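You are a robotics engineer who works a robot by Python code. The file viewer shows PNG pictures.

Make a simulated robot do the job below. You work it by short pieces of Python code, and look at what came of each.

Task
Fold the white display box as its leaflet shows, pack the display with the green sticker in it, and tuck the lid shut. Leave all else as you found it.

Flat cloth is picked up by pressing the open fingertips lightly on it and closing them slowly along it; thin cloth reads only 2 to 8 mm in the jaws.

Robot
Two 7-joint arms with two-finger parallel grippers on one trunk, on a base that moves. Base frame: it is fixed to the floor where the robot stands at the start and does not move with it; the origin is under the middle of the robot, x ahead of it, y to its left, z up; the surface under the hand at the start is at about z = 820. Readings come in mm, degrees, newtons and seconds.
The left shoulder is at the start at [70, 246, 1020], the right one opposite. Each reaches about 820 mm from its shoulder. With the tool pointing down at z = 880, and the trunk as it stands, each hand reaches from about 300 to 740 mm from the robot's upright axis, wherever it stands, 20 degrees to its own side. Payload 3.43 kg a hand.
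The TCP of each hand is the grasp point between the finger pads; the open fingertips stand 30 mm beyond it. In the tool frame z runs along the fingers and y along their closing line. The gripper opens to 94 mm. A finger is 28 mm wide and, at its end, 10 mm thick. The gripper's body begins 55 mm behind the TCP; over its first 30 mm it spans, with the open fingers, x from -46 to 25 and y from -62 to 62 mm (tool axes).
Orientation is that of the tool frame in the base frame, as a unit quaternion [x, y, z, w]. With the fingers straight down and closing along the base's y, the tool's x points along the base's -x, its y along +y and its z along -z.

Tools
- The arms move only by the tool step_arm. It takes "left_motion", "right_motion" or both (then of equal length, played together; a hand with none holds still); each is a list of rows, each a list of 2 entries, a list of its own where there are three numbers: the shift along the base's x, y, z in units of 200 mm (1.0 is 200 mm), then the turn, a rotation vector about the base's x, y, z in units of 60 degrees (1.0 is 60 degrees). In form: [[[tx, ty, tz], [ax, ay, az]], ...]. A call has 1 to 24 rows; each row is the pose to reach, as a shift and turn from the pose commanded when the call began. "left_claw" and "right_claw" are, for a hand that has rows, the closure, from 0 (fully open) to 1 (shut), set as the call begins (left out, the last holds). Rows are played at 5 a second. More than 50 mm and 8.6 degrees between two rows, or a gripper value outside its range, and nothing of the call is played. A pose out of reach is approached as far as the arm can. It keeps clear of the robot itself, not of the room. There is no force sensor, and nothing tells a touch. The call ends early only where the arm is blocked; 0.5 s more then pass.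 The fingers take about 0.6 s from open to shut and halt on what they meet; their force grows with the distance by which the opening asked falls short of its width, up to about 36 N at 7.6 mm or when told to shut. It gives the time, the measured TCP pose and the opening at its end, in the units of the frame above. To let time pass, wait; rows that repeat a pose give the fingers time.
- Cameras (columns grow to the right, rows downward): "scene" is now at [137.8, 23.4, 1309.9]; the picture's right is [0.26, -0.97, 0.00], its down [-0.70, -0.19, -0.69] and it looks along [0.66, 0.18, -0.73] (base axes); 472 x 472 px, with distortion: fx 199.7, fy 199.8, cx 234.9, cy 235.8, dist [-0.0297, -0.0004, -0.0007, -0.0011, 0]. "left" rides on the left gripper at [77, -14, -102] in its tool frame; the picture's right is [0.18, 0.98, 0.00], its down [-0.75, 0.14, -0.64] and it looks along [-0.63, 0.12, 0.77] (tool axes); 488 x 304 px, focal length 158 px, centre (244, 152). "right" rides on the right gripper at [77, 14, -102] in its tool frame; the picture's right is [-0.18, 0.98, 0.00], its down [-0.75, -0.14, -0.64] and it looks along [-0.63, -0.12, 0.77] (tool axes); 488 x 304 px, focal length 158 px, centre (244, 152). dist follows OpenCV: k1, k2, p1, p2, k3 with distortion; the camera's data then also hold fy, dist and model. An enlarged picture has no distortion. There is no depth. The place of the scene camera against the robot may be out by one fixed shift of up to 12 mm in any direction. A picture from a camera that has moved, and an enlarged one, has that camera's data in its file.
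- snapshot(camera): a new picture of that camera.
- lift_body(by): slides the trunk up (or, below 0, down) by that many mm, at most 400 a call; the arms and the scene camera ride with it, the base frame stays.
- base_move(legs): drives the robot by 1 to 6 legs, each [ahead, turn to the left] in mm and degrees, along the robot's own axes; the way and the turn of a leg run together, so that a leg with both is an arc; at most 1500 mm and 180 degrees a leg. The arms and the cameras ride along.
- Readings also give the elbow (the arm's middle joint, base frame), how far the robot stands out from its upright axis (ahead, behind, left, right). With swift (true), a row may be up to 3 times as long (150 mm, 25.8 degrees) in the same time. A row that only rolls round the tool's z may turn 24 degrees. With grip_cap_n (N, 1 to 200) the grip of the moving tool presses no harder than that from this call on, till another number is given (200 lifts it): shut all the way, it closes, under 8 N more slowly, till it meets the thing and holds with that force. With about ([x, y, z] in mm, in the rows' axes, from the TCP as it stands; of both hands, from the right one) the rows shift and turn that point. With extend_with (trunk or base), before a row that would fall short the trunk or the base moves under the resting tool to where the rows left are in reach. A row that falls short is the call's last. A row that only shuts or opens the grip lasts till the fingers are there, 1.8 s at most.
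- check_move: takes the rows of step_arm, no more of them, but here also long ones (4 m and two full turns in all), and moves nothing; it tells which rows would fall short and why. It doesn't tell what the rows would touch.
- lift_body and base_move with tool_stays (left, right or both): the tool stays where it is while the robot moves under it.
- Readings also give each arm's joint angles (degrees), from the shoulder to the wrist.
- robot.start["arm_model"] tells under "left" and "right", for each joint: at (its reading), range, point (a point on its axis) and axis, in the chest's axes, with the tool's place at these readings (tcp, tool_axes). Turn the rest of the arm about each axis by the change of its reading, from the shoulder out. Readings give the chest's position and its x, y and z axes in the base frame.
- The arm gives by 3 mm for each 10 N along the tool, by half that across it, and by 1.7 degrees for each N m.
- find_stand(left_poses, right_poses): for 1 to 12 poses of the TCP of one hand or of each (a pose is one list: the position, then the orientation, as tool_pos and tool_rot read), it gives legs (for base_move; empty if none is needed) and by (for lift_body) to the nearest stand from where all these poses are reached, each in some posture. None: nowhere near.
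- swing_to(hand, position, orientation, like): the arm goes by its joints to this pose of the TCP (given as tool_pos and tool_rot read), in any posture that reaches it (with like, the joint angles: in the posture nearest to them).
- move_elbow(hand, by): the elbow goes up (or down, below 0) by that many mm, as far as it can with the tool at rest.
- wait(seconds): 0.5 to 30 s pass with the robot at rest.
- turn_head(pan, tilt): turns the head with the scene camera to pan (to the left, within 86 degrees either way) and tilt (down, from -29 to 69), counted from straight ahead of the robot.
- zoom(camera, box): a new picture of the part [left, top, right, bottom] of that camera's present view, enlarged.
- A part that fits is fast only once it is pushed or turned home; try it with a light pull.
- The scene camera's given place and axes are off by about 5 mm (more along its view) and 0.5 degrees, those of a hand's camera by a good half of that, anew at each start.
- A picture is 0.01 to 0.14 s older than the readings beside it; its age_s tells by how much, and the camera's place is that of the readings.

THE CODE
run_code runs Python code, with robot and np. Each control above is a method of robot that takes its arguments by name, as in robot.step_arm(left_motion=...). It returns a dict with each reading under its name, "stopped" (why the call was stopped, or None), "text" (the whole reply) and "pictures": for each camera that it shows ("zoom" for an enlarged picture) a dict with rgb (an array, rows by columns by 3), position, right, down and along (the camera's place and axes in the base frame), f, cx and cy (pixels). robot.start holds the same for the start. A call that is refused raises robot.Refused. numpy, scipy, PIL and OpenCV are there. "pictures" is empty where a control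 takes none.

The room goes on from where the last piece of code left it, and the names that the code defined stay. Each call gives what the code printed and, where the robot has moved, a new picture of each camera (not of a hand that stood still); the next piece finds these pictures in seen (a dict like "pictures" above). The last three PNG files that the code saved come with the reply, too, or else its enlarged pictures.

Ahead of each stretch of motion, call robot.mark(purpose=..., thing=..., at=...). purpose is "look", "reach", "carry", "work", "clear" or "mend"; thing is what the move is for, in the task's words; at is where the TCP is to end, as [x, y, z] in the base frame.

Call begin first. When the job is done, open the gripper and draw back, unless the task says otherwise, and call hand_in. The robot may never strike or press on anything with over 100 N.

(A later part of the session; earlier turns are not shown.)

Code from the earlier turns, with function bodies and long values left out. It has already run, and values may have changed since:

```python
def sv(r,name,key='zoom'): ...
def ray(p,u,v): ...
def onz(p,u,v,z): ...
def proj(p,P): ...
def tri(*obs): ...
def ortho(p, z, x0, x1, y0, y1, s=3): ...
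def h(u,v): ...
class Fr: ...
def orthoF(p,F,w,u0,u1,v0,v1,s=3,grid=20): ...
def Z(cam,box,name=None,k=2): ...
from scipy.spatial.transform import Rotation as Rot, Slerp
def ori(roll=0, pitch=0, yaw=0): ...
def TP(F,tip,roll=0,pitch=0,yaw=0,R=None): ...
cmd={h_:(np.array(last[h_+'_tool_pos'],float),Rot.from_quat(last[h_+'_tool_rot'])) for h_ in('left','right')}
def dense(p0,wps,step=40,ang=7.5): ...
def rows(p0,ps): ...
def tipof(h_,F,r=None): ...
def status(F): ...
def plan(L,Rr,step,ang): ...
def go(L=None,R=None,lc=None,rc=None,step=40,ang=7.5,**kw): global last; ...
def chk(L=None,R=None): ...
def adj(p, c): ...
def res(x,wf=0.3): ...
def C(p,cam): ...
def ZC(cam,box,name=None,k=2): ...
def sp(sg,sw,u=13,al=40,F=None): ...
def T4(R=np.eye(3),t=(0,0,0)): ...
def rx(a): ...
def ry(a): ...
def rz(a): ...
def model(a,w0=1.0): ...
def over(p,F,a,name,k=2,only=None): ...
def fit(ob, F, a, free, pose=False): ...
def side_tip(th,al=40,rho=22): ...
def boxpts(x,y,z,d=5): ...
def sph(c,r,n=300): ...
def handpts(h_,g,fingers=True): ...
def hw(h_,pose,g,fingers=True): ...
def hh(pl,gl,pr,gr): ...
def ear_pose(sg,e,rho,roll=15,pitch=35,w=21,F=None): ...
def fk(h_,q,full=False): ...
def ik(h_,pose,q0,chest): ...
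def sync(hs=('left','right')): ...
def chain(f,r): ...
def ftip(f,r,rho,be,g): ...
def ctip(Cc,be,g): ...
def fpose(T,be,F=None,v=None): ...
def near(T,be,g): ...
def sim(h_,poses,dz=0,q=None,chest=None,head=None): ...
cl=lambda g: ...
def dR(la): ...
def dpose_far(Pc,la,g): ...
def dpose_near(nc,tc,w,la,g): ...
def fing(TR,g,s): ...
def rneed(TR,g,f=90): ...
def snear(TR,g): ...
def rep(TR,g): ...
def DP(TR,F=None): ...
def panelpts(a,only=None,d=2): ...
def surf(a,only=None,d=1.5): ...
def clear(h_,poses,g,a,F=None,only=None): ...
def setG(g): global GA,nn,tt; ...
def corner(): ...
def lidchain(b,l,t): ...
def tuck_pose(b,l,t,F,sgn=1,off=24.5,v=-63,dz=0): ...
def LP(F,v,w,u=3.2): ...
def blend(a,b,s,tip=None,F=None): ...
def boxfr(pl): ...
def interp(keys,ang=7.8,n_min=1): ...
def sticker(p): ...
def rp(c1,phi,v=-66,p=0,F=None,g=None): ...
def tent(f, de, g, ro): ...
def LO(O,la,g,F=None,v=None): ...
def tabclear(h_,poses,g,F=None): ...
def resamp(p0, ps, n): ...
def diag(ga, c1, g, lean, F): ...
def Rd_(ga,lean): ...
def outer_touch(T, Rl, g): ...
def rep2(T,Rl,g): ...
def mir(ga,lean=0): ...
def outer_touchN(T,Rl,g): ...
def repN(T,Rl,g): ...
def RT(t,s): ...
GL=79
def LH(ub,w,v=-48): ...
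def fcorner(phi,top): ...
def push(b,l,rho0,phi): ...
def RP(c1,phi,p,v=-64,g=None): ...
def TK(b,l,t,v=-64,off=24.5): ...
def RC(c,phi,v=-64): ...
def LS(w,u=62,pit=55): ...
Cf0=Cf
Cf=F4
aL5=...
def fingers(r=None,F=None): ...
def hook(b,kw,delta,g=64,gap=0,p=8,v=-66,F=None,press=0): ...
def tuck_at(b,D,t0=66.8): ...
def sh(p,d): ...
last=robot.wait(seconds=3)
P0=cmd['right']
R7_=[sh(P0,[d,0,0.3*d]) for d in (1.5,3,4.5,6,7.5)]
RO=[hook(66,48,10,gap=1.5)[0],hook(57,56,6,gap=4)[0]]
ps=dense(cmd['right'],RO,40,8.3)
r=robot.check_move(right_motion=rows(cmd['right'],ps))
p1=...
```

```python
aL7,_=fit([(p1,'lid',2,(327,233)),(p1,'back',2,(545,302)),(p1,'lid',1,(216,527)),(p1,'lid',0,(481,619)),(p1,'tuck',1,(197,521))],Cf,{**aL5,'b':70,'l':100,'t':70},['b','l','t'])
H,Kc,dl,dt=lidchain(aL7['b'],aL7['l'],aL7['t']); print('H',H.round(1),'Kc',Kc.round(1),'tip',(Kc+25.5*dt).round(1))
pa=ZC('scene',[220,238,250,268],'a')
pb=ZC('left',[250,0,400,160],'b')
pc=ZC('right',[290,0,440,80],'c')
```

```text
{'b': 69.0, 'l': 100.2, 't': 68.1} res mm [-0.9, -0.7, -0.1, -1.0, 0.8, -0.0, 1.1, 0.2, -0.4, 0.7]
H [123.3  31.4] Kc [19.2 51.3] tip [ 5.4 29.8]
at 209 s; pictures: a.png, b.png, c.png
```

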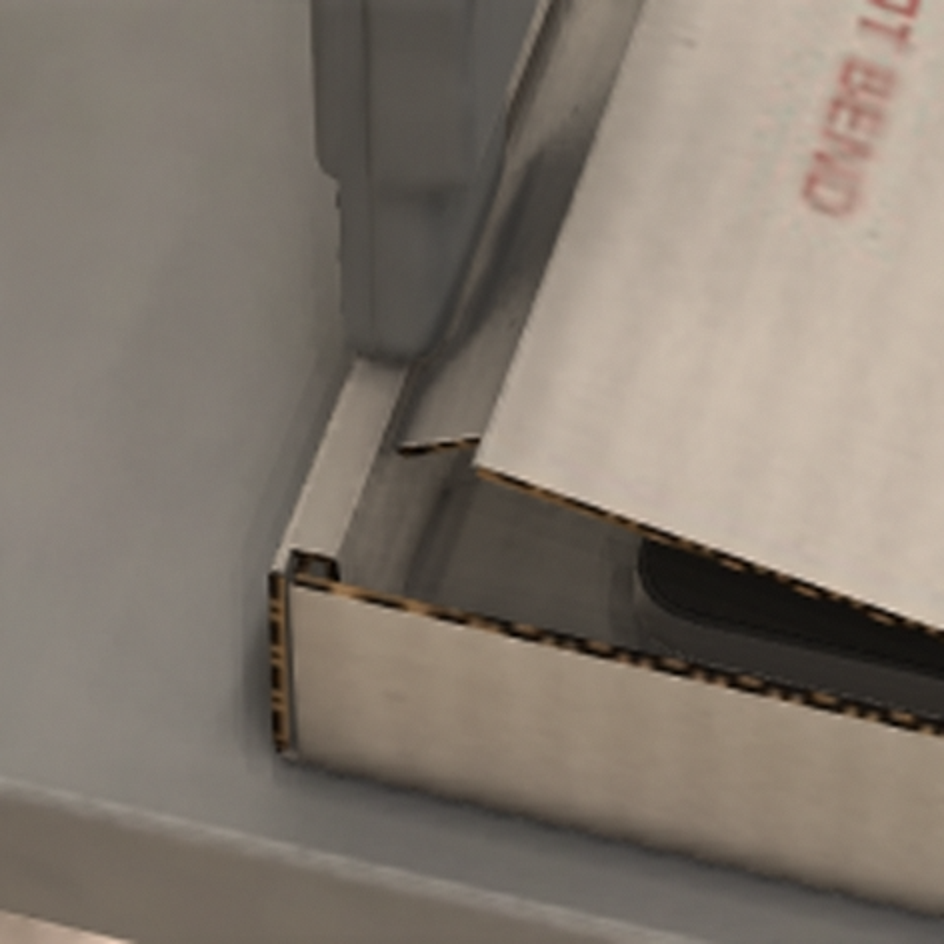

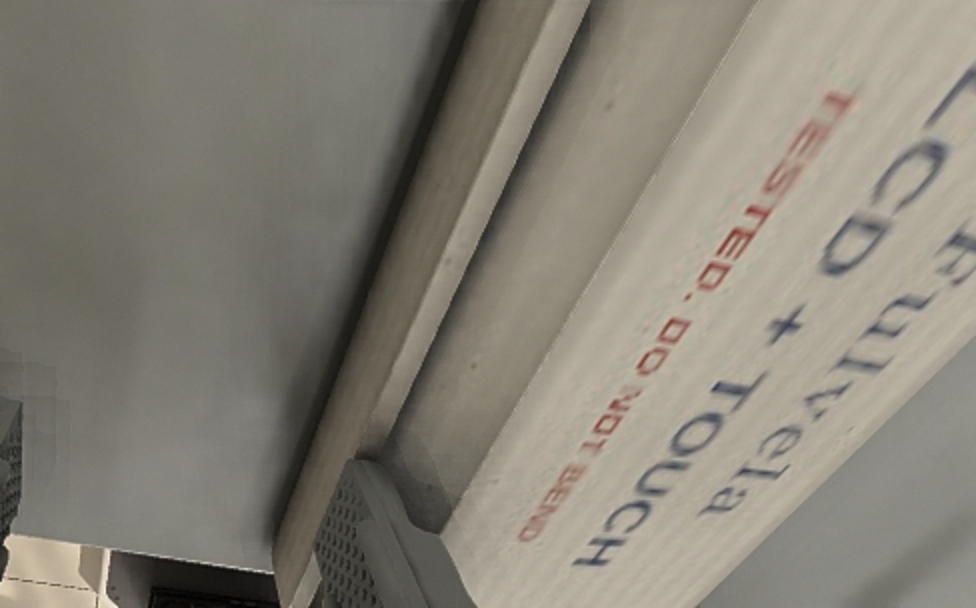

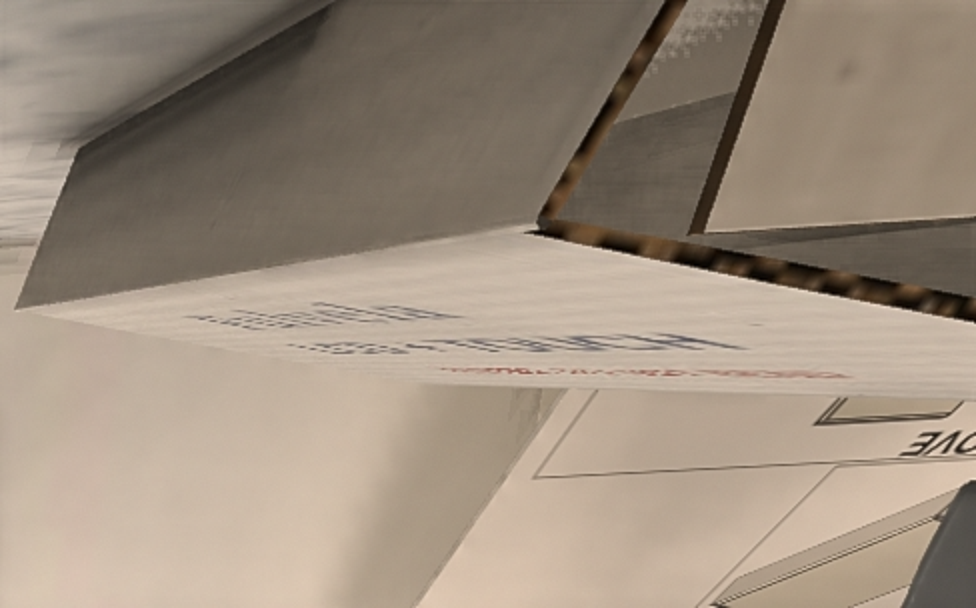

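```python
PL=cmd['left']
Lup=[sh(PL,[0,0,4]),sh(PL,[-3,0,7])]
robot.mark(purpose='mend',thing='front wall of the display box',at=Lup[-1][0].round(0).tolist())
go(L=Lup)
status(Cf)
p1=ZC('scene',[205,180,335,310],'a')
pa=ZC('scene',[220,238,250,268],'b')
```

```text
left tip [-48.3 -52.1  38.5] err [-1.4 -3.8  0.5] [-0.1  0.2 -0.3] w 79.0 q [100.6, 45.8, 86.4, 99.7, -44.9, -113.6, -89.2]
right tip [200.2 -70.4  96.8] err [-0.1 -3.4  1.8] [-0.2  0.3  0.2] w 63.8 q [128.6, 15.2, 49.2, 138.6, -13.2, 117.9, -90.5]
t 209.3 chest [18.8, 10.2, 1019.0] stopped None
at 210 s; pictures: scene, left, a.png, b.png
```

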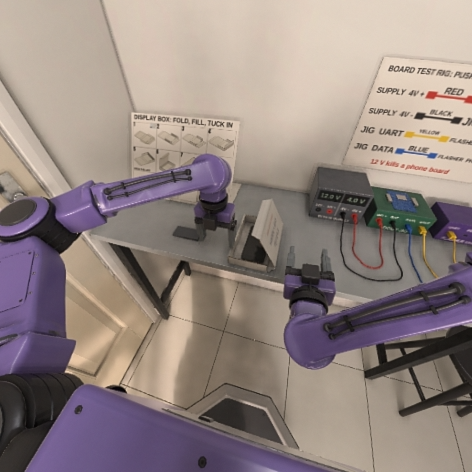

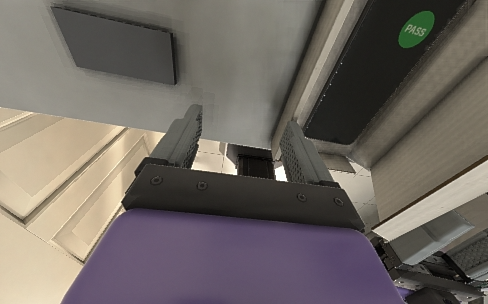

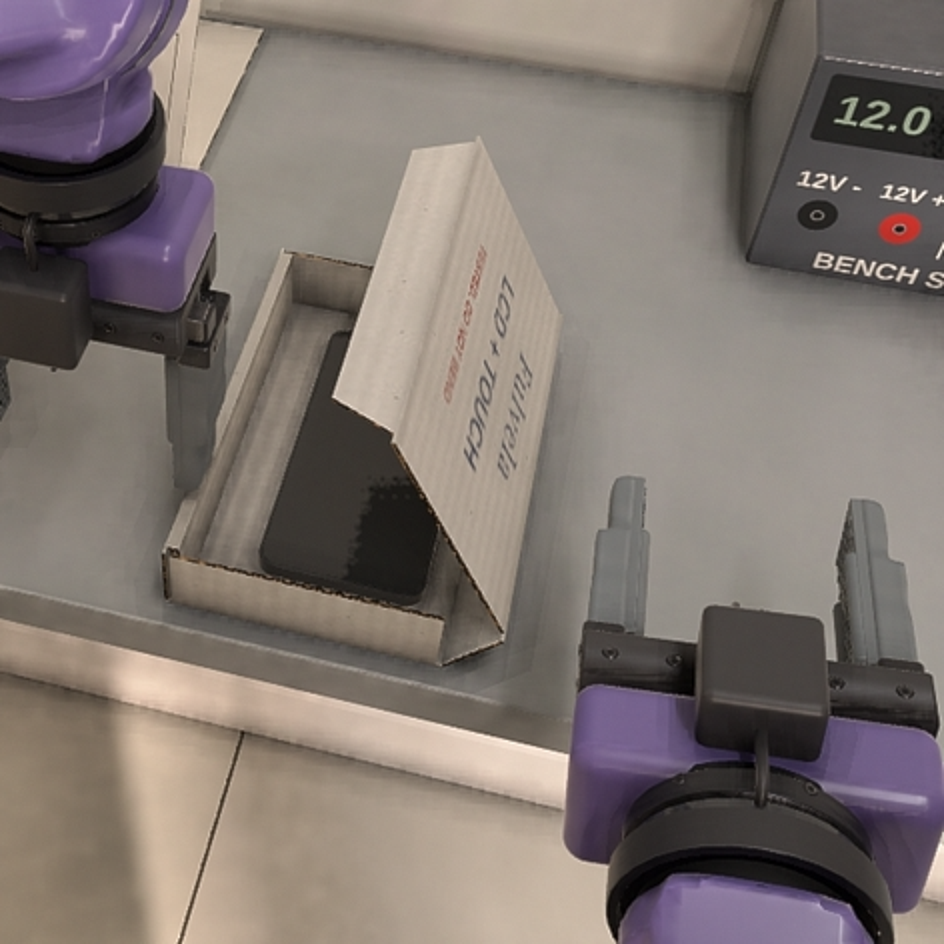

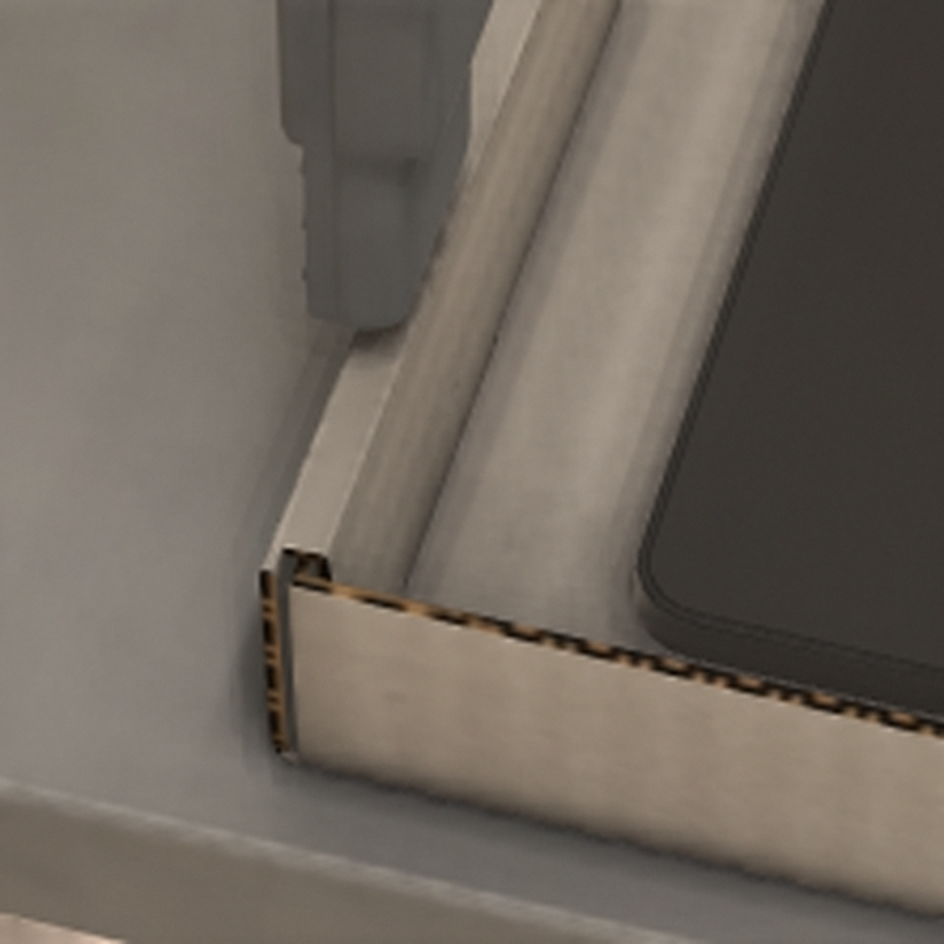

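```python
p1b=ZC('scene',[205,180,335,310],'a')
for pp in (p1,p1b):
    aL8,F8=fit([(pp,'lid',2,(478,136)),(pp,'tuck',2,(412,150)),(pp,'back',2,(563,314)),(pp,'lid',1,(392,440)),(pp,'back',1,(502,641)),(pp,'tuck',1,(333,396)),(pp,'back',0,(442,664)),(pp,'sideR',2,(443,618))],Cf,{**aL5,'b':50,'l':70,'t':66},['b','l','t'],pose=True)
over(p1b,F8,aL8,'a2')
print(np.abs(p1['rgb'].astype(int)-p1b['rgb']).mean())
```

```text
{'b': 49.0, 'l': 69.8, 't': 64.8, 'du': -0.7, 'dv': 0.7, 'dth': -0.3} res mm [0.4, -0.9, -0.2, -0.4, 0.2, -0.4, 0.5, 0.8, 0.4, 0.2, -0.9, 0.5, -1.3, 0.2, 0.9, -0.3]
{'b': 48.9, 'l': 69.8, 't': 64.8, 'du': -0.7, 'dv': 0.8, 'dth': -0.3} res mm [0.4, -0.9, -0.2, -0.4, 0.2, -0.4, 0.5, 0.8, 0.4, 0.2, -0.9, 0.5, -1.3, 0.2, 0.9, -0.3]
1.2296828617255577
at 210 s; pictures: a.png, a2.png
```

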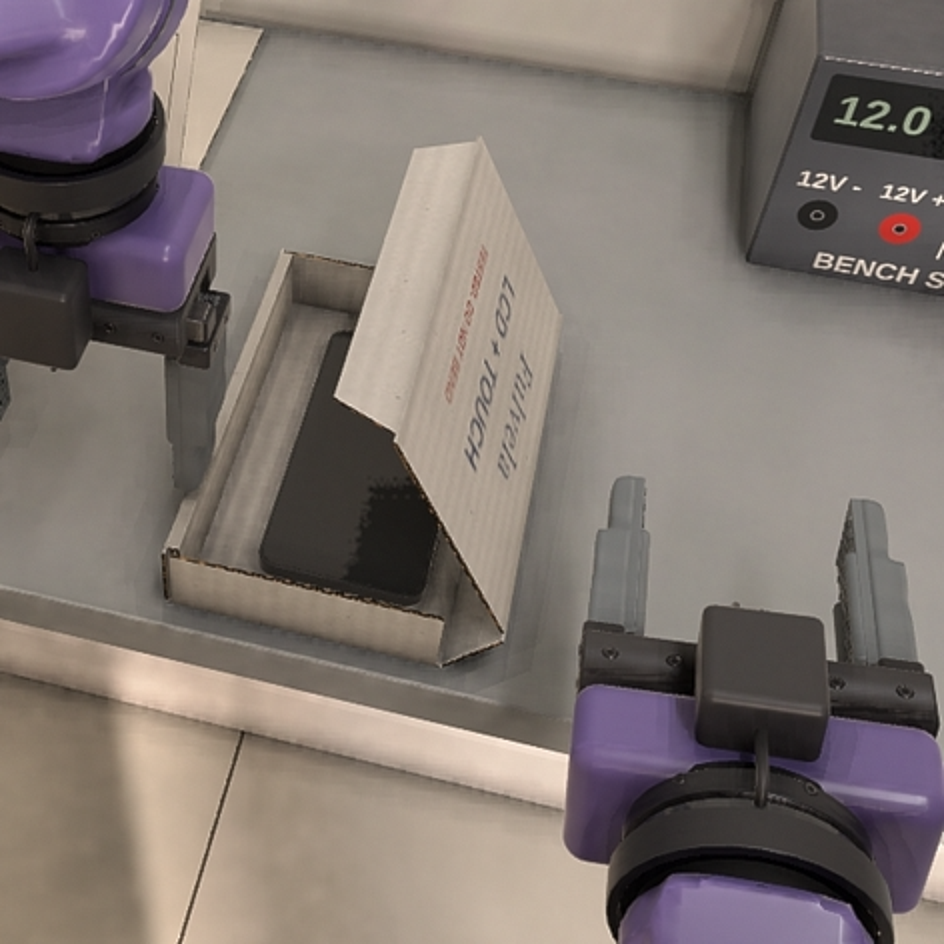

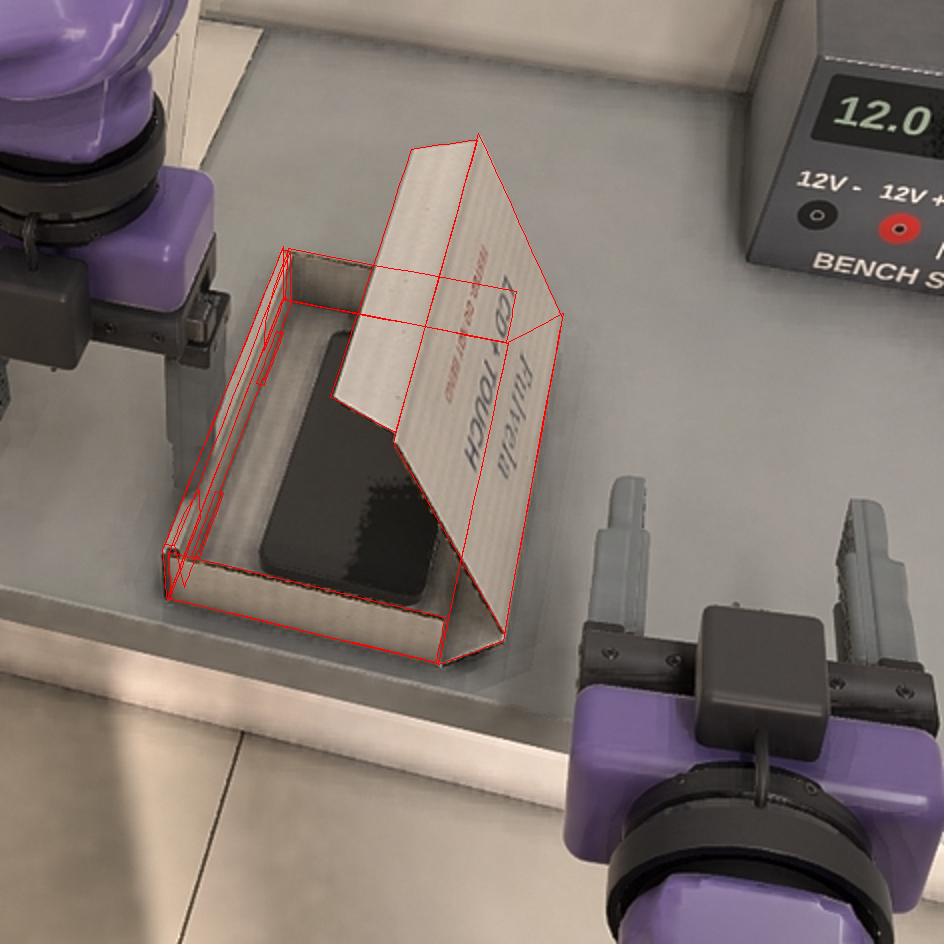

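```python
Cf=F8
print([ (j['range']) for j in robot.start['arm_model']['right']['joints']] if 'joints' in robot.start['arm_model']['right'] else robot.start['arm_model']['right'].keys())
ROFF=np.array([-0.2,-2.6])
b8,l8,t8=49,69.5,65
H,Kc,dl,dt=lidchain(b8,l8,t8); print(Kc,Kc+25.5*dt)
def TKr(b,l,t,dphi=0,v=-64,off=24.5):
    p=TK(b,l,t,v=v,off=off); ax=Cf.R@np.array([0,1.,0]); return (p[0],Rot.from_rotvec(np.radians(dphi)*ax)*p[1])
Ra_=RP([160,100],16,0,v=-99,g=64)
Rb_=TKr(b8,l8,t8,12,v=-99); Rc_=TKr(b8,l8,t8,8,v=-63)
ps=dense(cmd['right'],[Ra_,Rb_,Rc_],40,8.4); print(len(ps))
print(clear('right',ps,30,aL8,Cf),[hh(cmd['left'],GL,p,30) for p in ps])
q=sim('right',ps)
chk(None,ps)
```

```text
dict_keys(['at', 'range', 'point', 'axis', 'slides', 'tcp', 'tool_axes'])
[ 82.57111937 118.66003009] [ 57.11868201 117.10329233]
11
[65.0, 67.0, 54.0, 40.0, 24.0, 11.0, 9.0, 9.0, 12.0, 15.0, 11.0] [np.float64(160.0), np.float64(160.0), np.float64(142.0), np.float64(126.0), np.float64(110.0), np.float64(95.0), np.float64(81.0), np.float64(69.0), np.float64(57.0), np.float64(44.0), np.float64(32.0)]
[132.   8.  47. 140. -15. 125. -91.] 0.0 elb [ 299. -266.  178.] wr [253. -58. -81.]
[135.   1.  47. 141. -15. 131. -93.] 0.0 elb [ 289. -230.  191.] wr [236. -55. -90.]
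[136.  -2.  49. 138. -10. 130. -99.] 0.0 elb [ 285. -212.  193.] wr [237. -38. -89.]
[ 137.   -6.   50.  135.   -6.  128. -106.] 0.0 elb [ 280. -195.  195.] wr [238. -20. -89.]
[ 137.   -8.   52.  132.   -4.  127. -115.] 0.0 elb [ 278. -183.  193.] wr [238.  -3. -88.]
[ 134.   -8.   54.  129.   -6.  129. -128.] 0.0 elb [ 287. -180.  183.] wr [239.  14. -87.]
[ 130.   -9.   56.  126.   -9.  133. -142.] 0.0 elb [ 297. -179.  169.] wr [239.  31. -86.]
[ 126.   -9.   59.  123.  -14.  136. -156.] 0.0 elb [ 308. -178.  153.] wr [240.  49. -85.]
[ 129.  -13.   59.  120.   -6.  131. -159.] 0.0 elb [ 293. -155.  163.] wr [240.  66. -84.]
[ 133.  -18.   59.  117.    3.  125. -161.] 0.0 elb [ 274. -132.  172.] wr [241.  83. -83.]
[ 133.  -17.   55.  113.    5.  117. -162.] 0.0 elb [ 279. -137.  171.] wr [277.  82. -83.]
every row is in reach
at 210 s; pictures: scene
```

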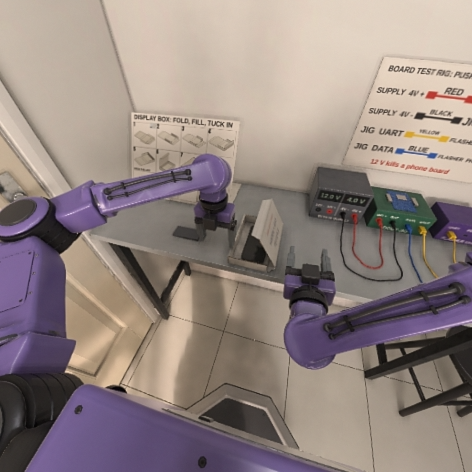

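```python
print(robot.start['arm_model']['right']['range'])
robot.mark(purpose='mend',thing='tuck flap of the display box',at=Rb_[0].round(0).tolist())
go(R=ps[:-1],rc=cl(30),ang=8.5)
status(Cf)
p1=ZC('scene',[205,180,335,310],'a')
over(p1,Cf,aL8,'a2')
p2=ZC('right',[100,0,440,300],'b')
```

```text
[[-66.0, 170.0], [-23.0, 147.0], [-147.0, 147.0], [2.0, 144.0], [-164.0, 164.0], [-164.0, 164.0], [-172.0, 172.0]]
left tip [-47.3 -53.1  38.5] err [-1.4 -3.8  0.5] [-0.1  0.2 -0.3] w 79.0 q [100.7, 45.7, 86.3, 99.7, -44.7, -113.7, -89.2]
right tip [  58.9 -101.1  115.7] err [ 1.8 -2.1  1.2] [-0.2  0.3  0.1] w 29.7 q [131.9, -17.0, 59.7, 117.1, 0.5, 127.2, -164.0]
t 212.5 chest [18.5, 9.5, 1018.1] stopped None
at 212 s; pictures: scene, right, a.png, a2.png, b.png
```

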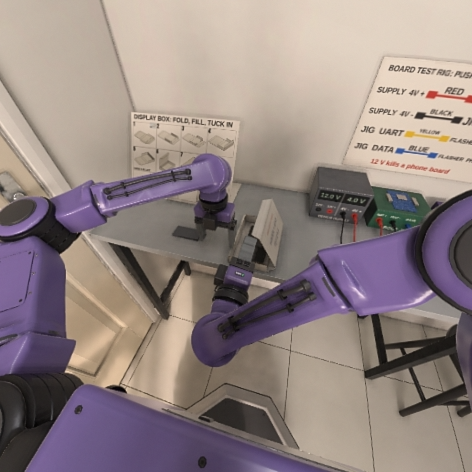

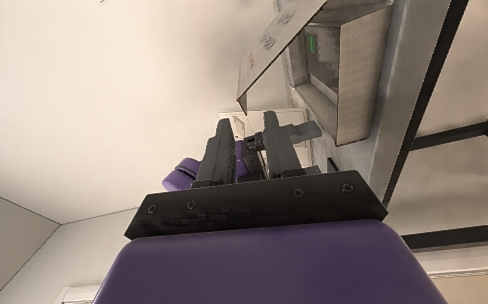

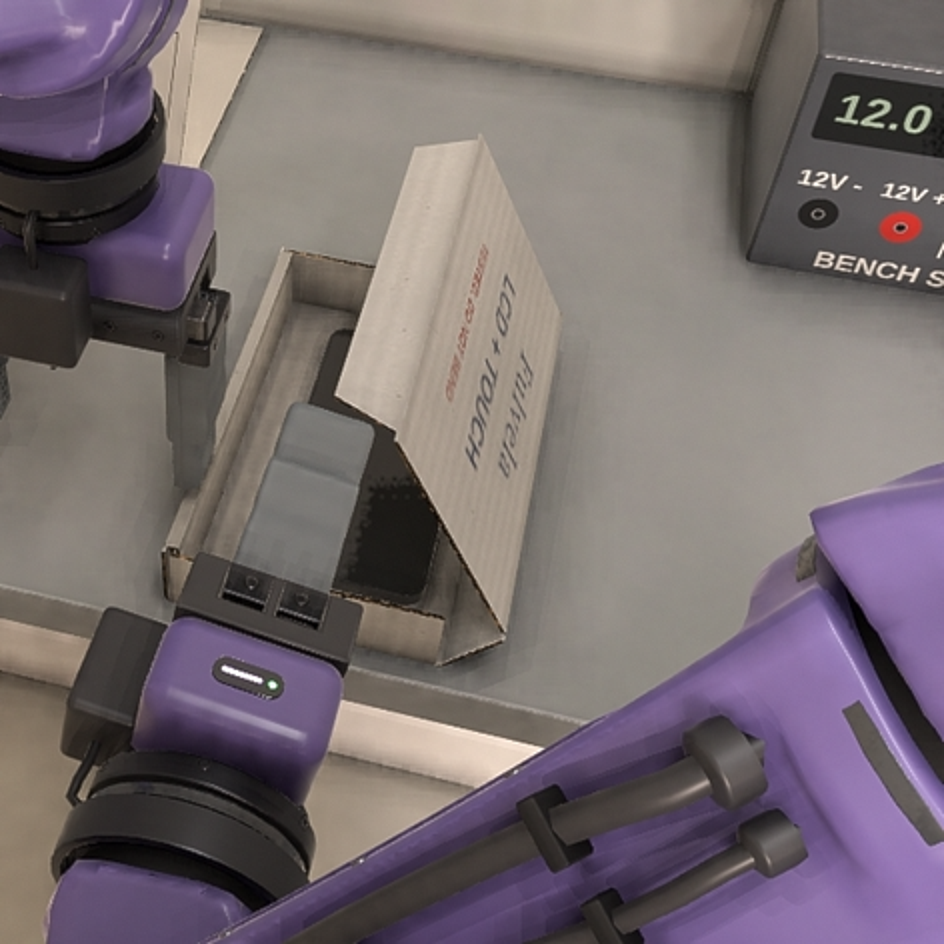

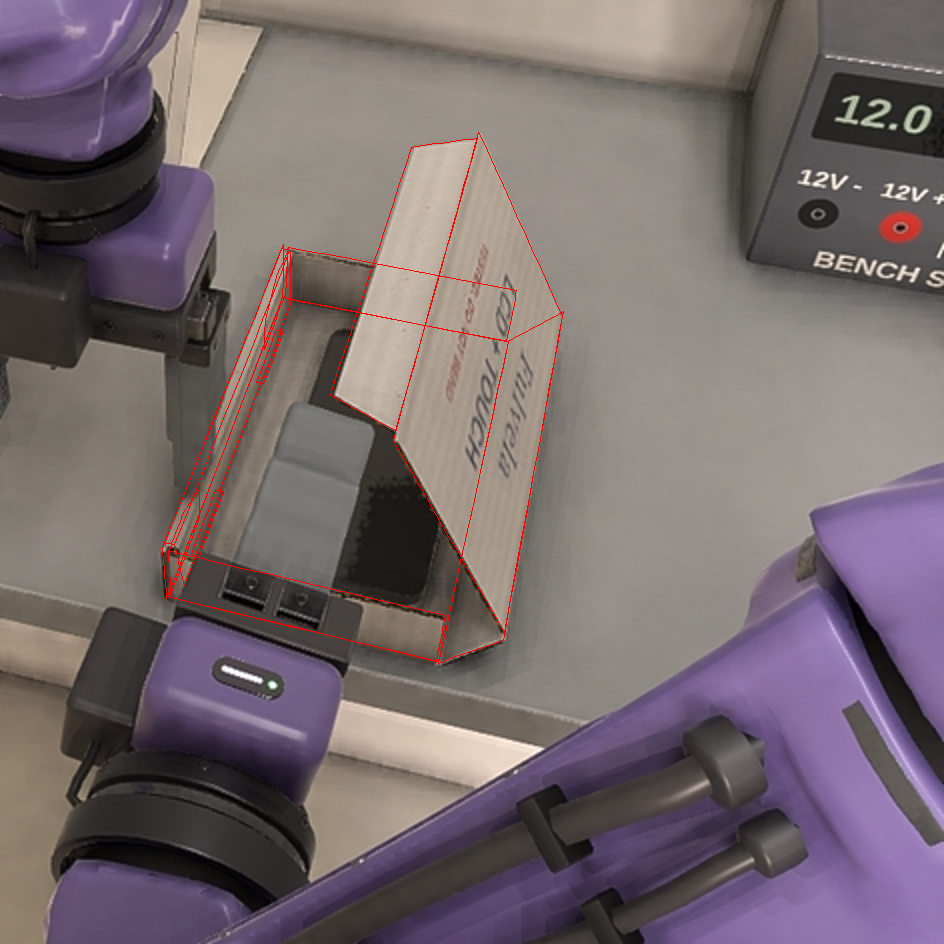

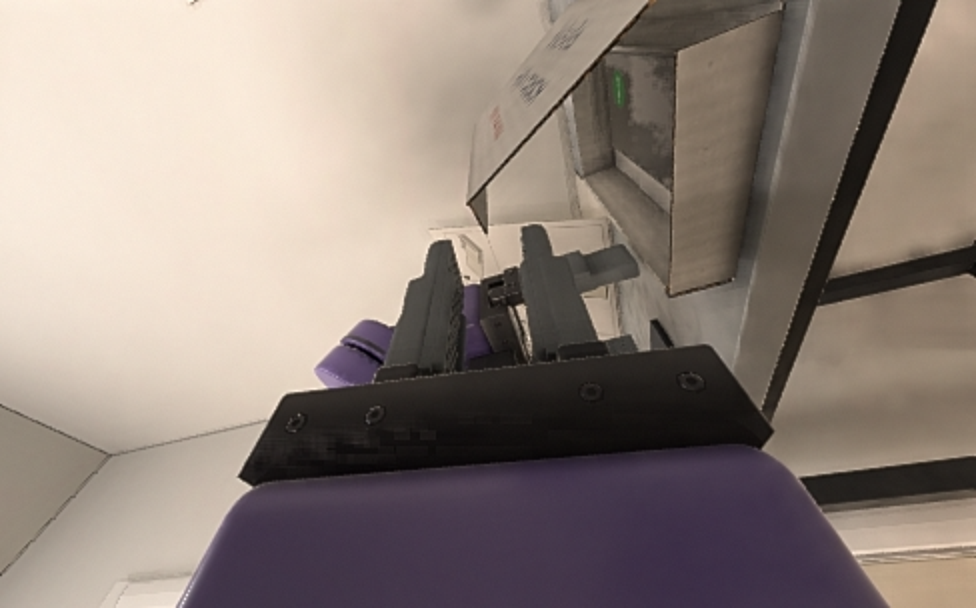

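```python
ROFF=np.array([-0.4,-2.2])
Rg=TK(49,69.5,55,v=-63)
robot.mark(purpose='mend',thing='tuck flap of the display box',at=Rg[0].round(0).tolist())
go(R=[Rg]); go(R=[Rg],rc=1.0)
print('width',last['right_gripper_width'])
kA=[(49+(-1)*s,69.5+(42-69.5)*s,55+(20-55)*s) for s in np.linspace(0,1,9)[1:]]
RR=[TK(*k,v=-63) for k in kA]
LL=[TP(Cf,[-40,-52,50],R=ori(0,8,-90)),TP(Cf,[-25,-58,56],R=ori(0,16,-90)),TP(Cf,[-6,-66,58],R=ori(0,24,-90)),TP(Cf,[15,-74,57],R=ori(0,32,-90)),TP(Cf,[36,-82,54],R=ori(0,40,-90)),TP(Cf,[56,-88,50],R=ori(0,48,-90)),LS(34),LS(26)]
print([hh(a,0,b,1) for a,b in zip(LL,RR)])
print([clear('left',[a],0,{**aL8,'b':k[0],'l':k[1],'t':k[2]},Cf)[0] for a,k in zip(LL,kA)])
r=robot.check_move(left_motion=rows(cmd['left'],LL),right_motion=rows(cmd['right'],RR)); print(r['text'])
status(Cf)
p1=ZC('scene',[205,180,335,310],'a')
over(p1,Cf,{**aL8,'b':49,'l':69.5,'t':55},'a2')
```

```text
width 0.7
[np.float64(51.0), np.float64(57.0), np.float64(58.0), np.float64(55.0), np.float64(49.0), np.float64(41.0), np.float64(44.0), np.float64(55.0)]
[34.0, 29.0, 24.0, 18.0, 15.0, 10.0, 1.0, 0.0]
every row is in reach
left tip [-47.5 -53.2  38.5] err [-1.6 -3.8  0.5] [-0.1  0.2 -0.3] w 79.0 q [100.5, 45.8, 86.3, 99.8, -45.0, -113.5, -89.3]
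right tip [ 57.5 -67.3 120.3] err [ 0.4 -4.3  1.2] [-0.1 -0.   0. ] w 0.7 q [129.1, -13.8, 57.2, 113.3, -1.1, 121.5, -166.3]
t 213.8 chest [18.2, 10.8, 1020.0] stopped None
at 214 s; pictures: scene, right, a.png, a2.png
```

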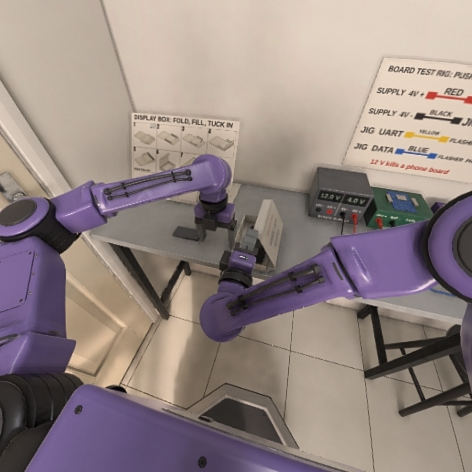

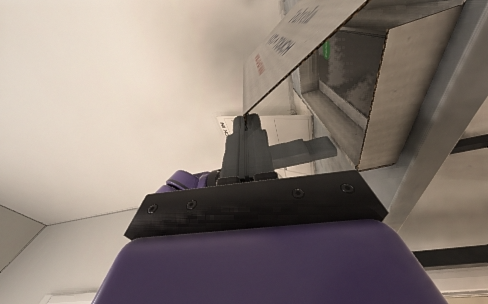

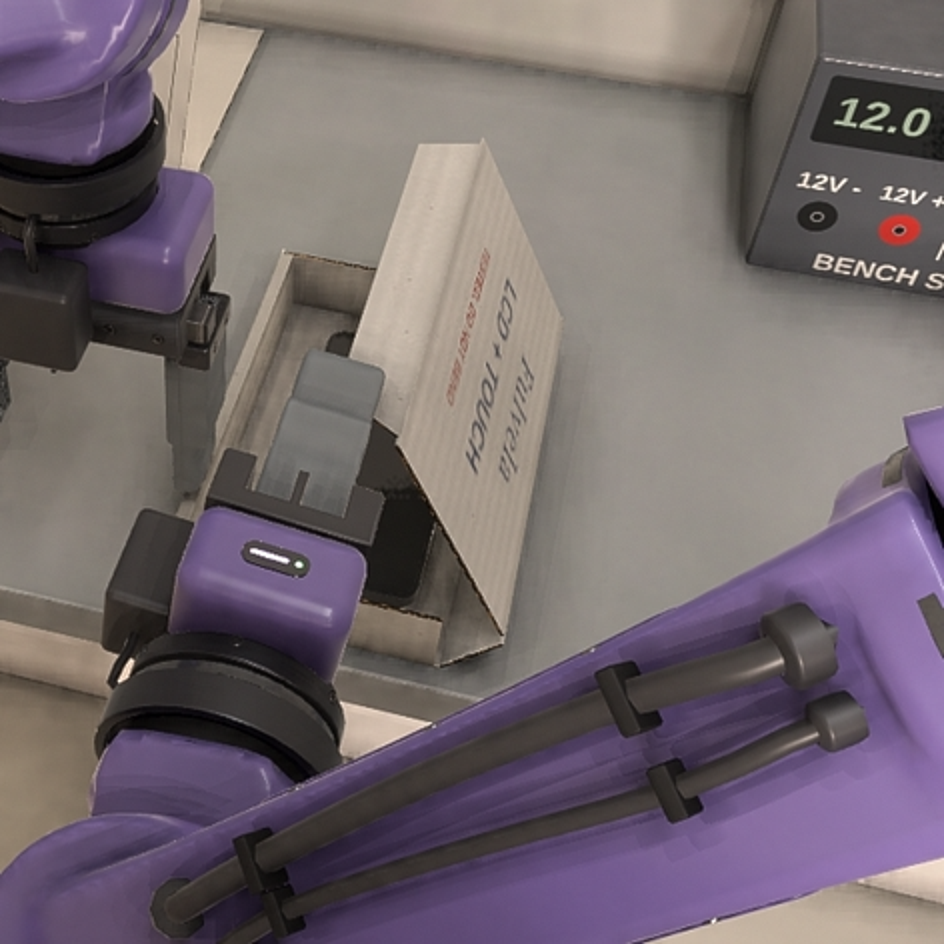

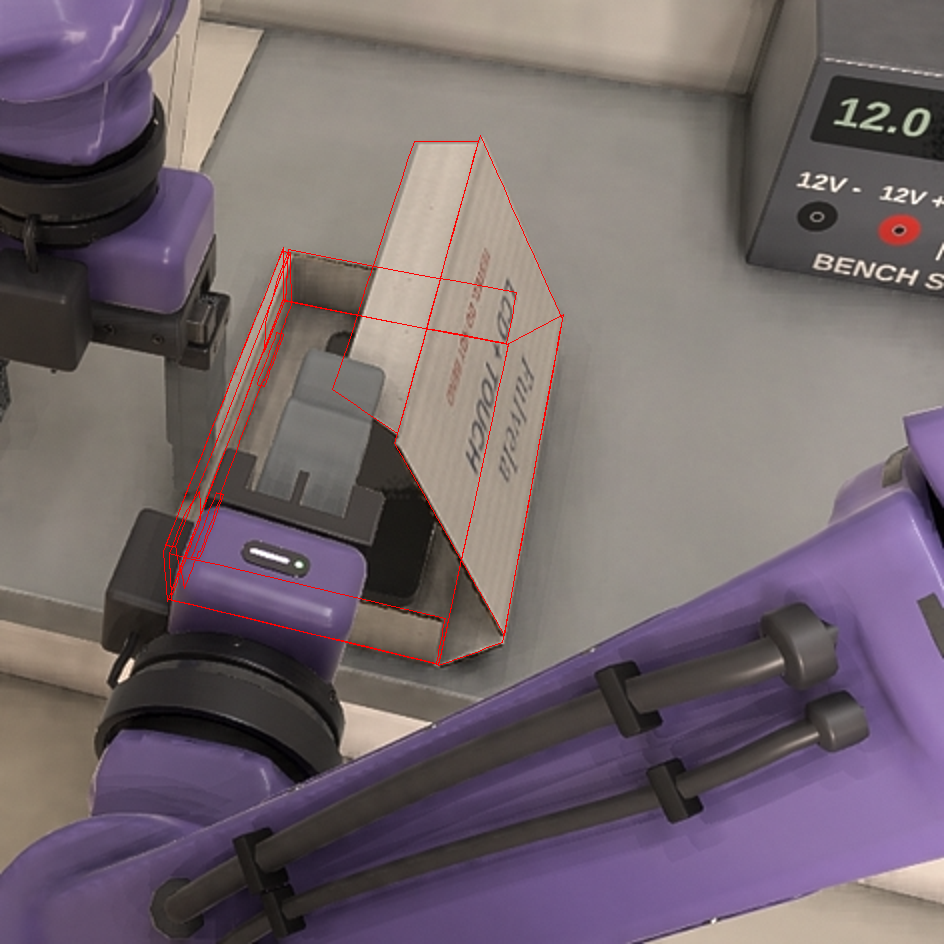

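```python
OFF=25.2
kA=[(49+(42-49)*s,69.5+(52-69.5)*s,55+(15-55)*s) for s in np.linspace(0,1,9)[1:]]
kB=interp([(42,52,15),(50,32,2),(56,16,-12)],ang=8)
RR=[TK(*k,v=-63,off=OFF) for k in kA+kB]
LL2=LL+[LS(25.5)]*len(kB)
print(len(RR),min(hh(a,0,b,1) for a,b in zip(LL2,RR)))
r=robot.check_move(left_motion=rows(cmd['left'],LL2),right_motion=rows(cmd['right'],RR)); print(r['text'])
if 'every row is in reach' in r['text']:
    robot.mark(purpose='mend',thing='lid and tuck flap of the display box',at=RR[-1][0].round(0).tolist())
    go(L=LL2,R=RR,lc=1.0,ang=8.5)
    status(Cf)
    p1=ZC('scene',[205,180,335,310],'a')
    over(p1,Cf,{**aL8,'b':56,'l':16,'t':-12},'a2')
    p2=ZC('right',[100,0,440,300],'b')
```

```text
15 39.0
every row is in reach
left tip [ 68.9 -92.8  38. ] err [-0.1 -2.9  4. ] [ 0.3 -0.8 -0. ] w 0.1 q [70.8, 60.4, 106.0, 111.2, -38.9, -63.1, -128.9]
right tip [173.5 -65.  148. ] err [-0.5 -2.  -0.3] [-0.2  0.2  0.3] w 0.7 q [110.0, 23.5, 66.2, 135.0, -40.5, 135.6, -85.7]
t 217.4 chest [17.9, 10.9, 1020.4] stopped None
at 217 s; pictures: scene, right, left, a.png, a2.png, b.png
```

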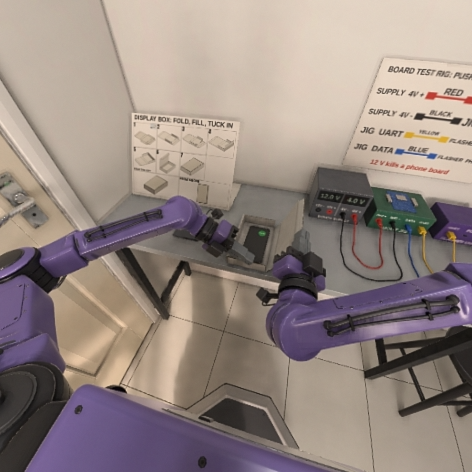

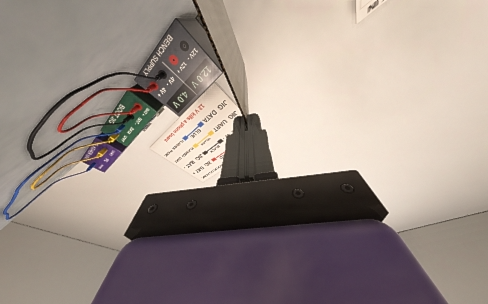

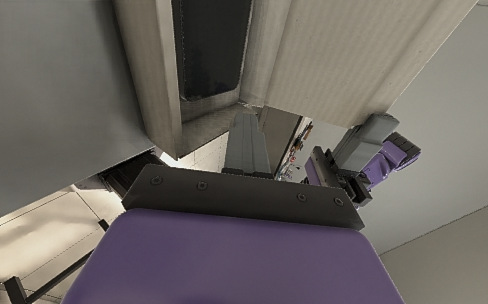

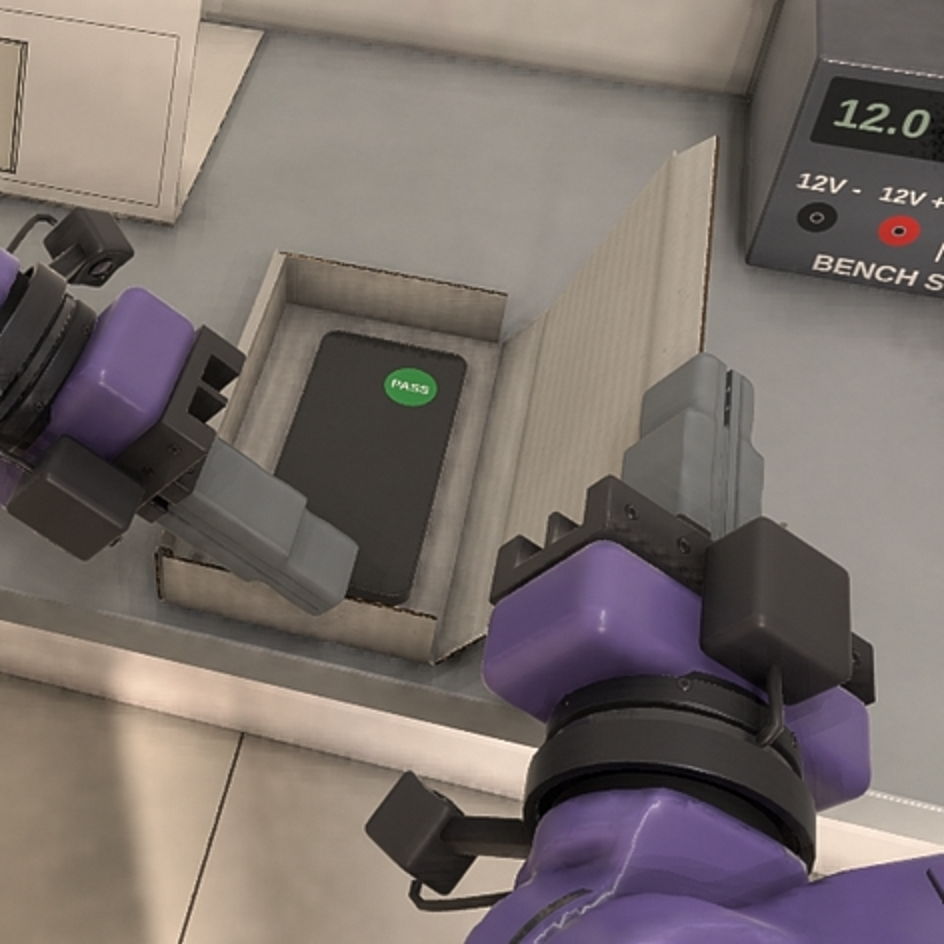

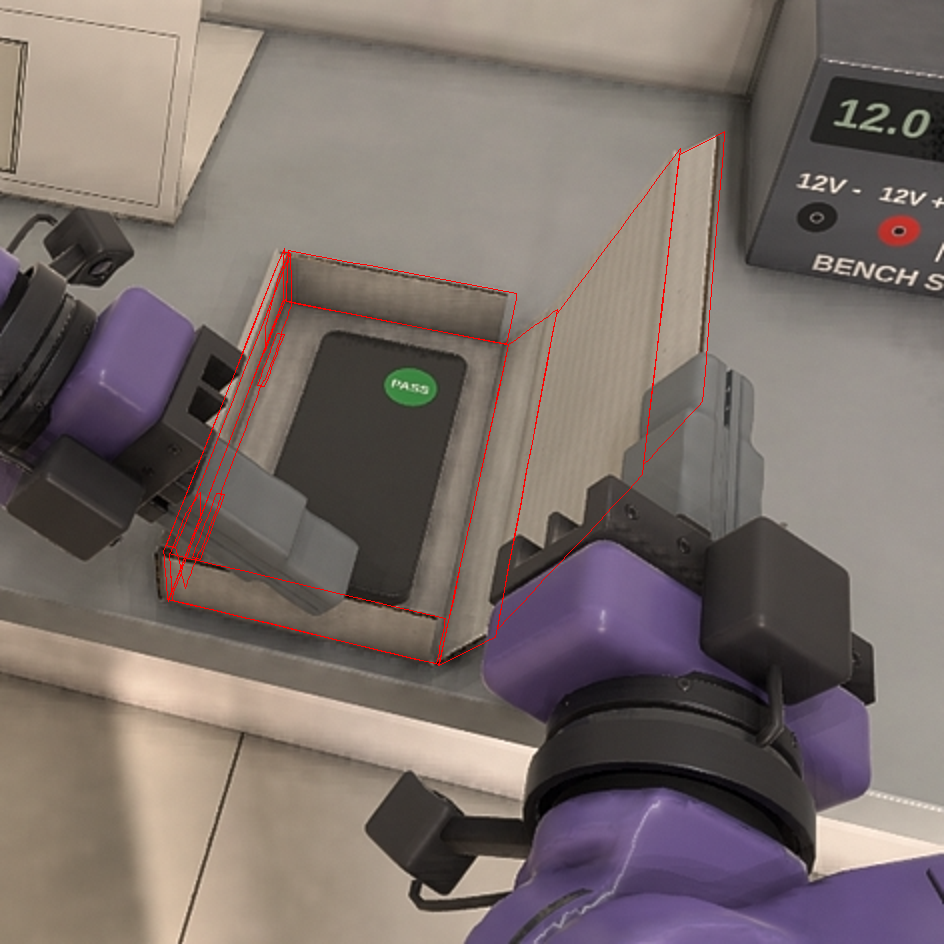

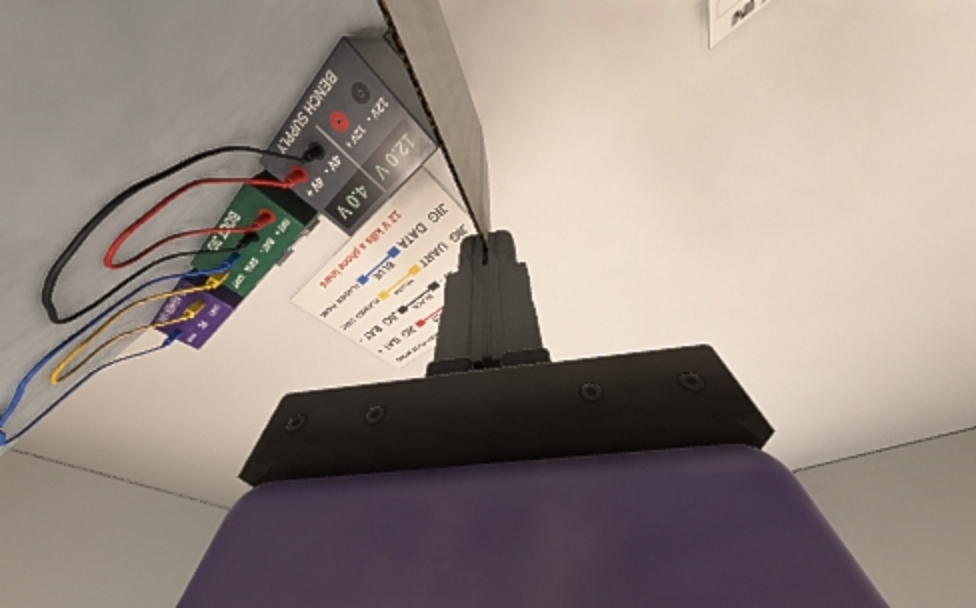

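```python
pa=ZC('scene',[262,195,312,245],'a')
pb=ZC('scene',[255,245,285,275],'b')
aL9,F9=fit([(p1,'lid',2,(675,152)),(p1,'tuck',2,(718,135)),(p1,'back',2,(548,310)),(p1,'back',0,(433,662)),(p1,'sideR',2,(436,617)),(p1,'sideL',2,(507,293)),(p1,'front',1,(157,551)),(p1,'front',0,(163,600)),(p1,'front',2,(276,251))],Cf,{**aL8,'b':56,'l':16,'t':-12},['b','l','t'],pose=True)
over(p1,F9,aL9,'a2')
```

```text
{'b': 53.9, 'l': 17.2, 't': -10.7, 'du': -3.6, 'dv': -1.1, 'dth': 0.4} res mm [0.2, -0.8, 0.6, -0.9, 0.9, -0.2, -0.6, 1.0, 0.7, 0.1, 0.3, -0.3, -0.5, 0.4, -1.1, 0.8, -0.6, -1.4]
at 217 s; pictures: a.png, b.png, a2.png
```

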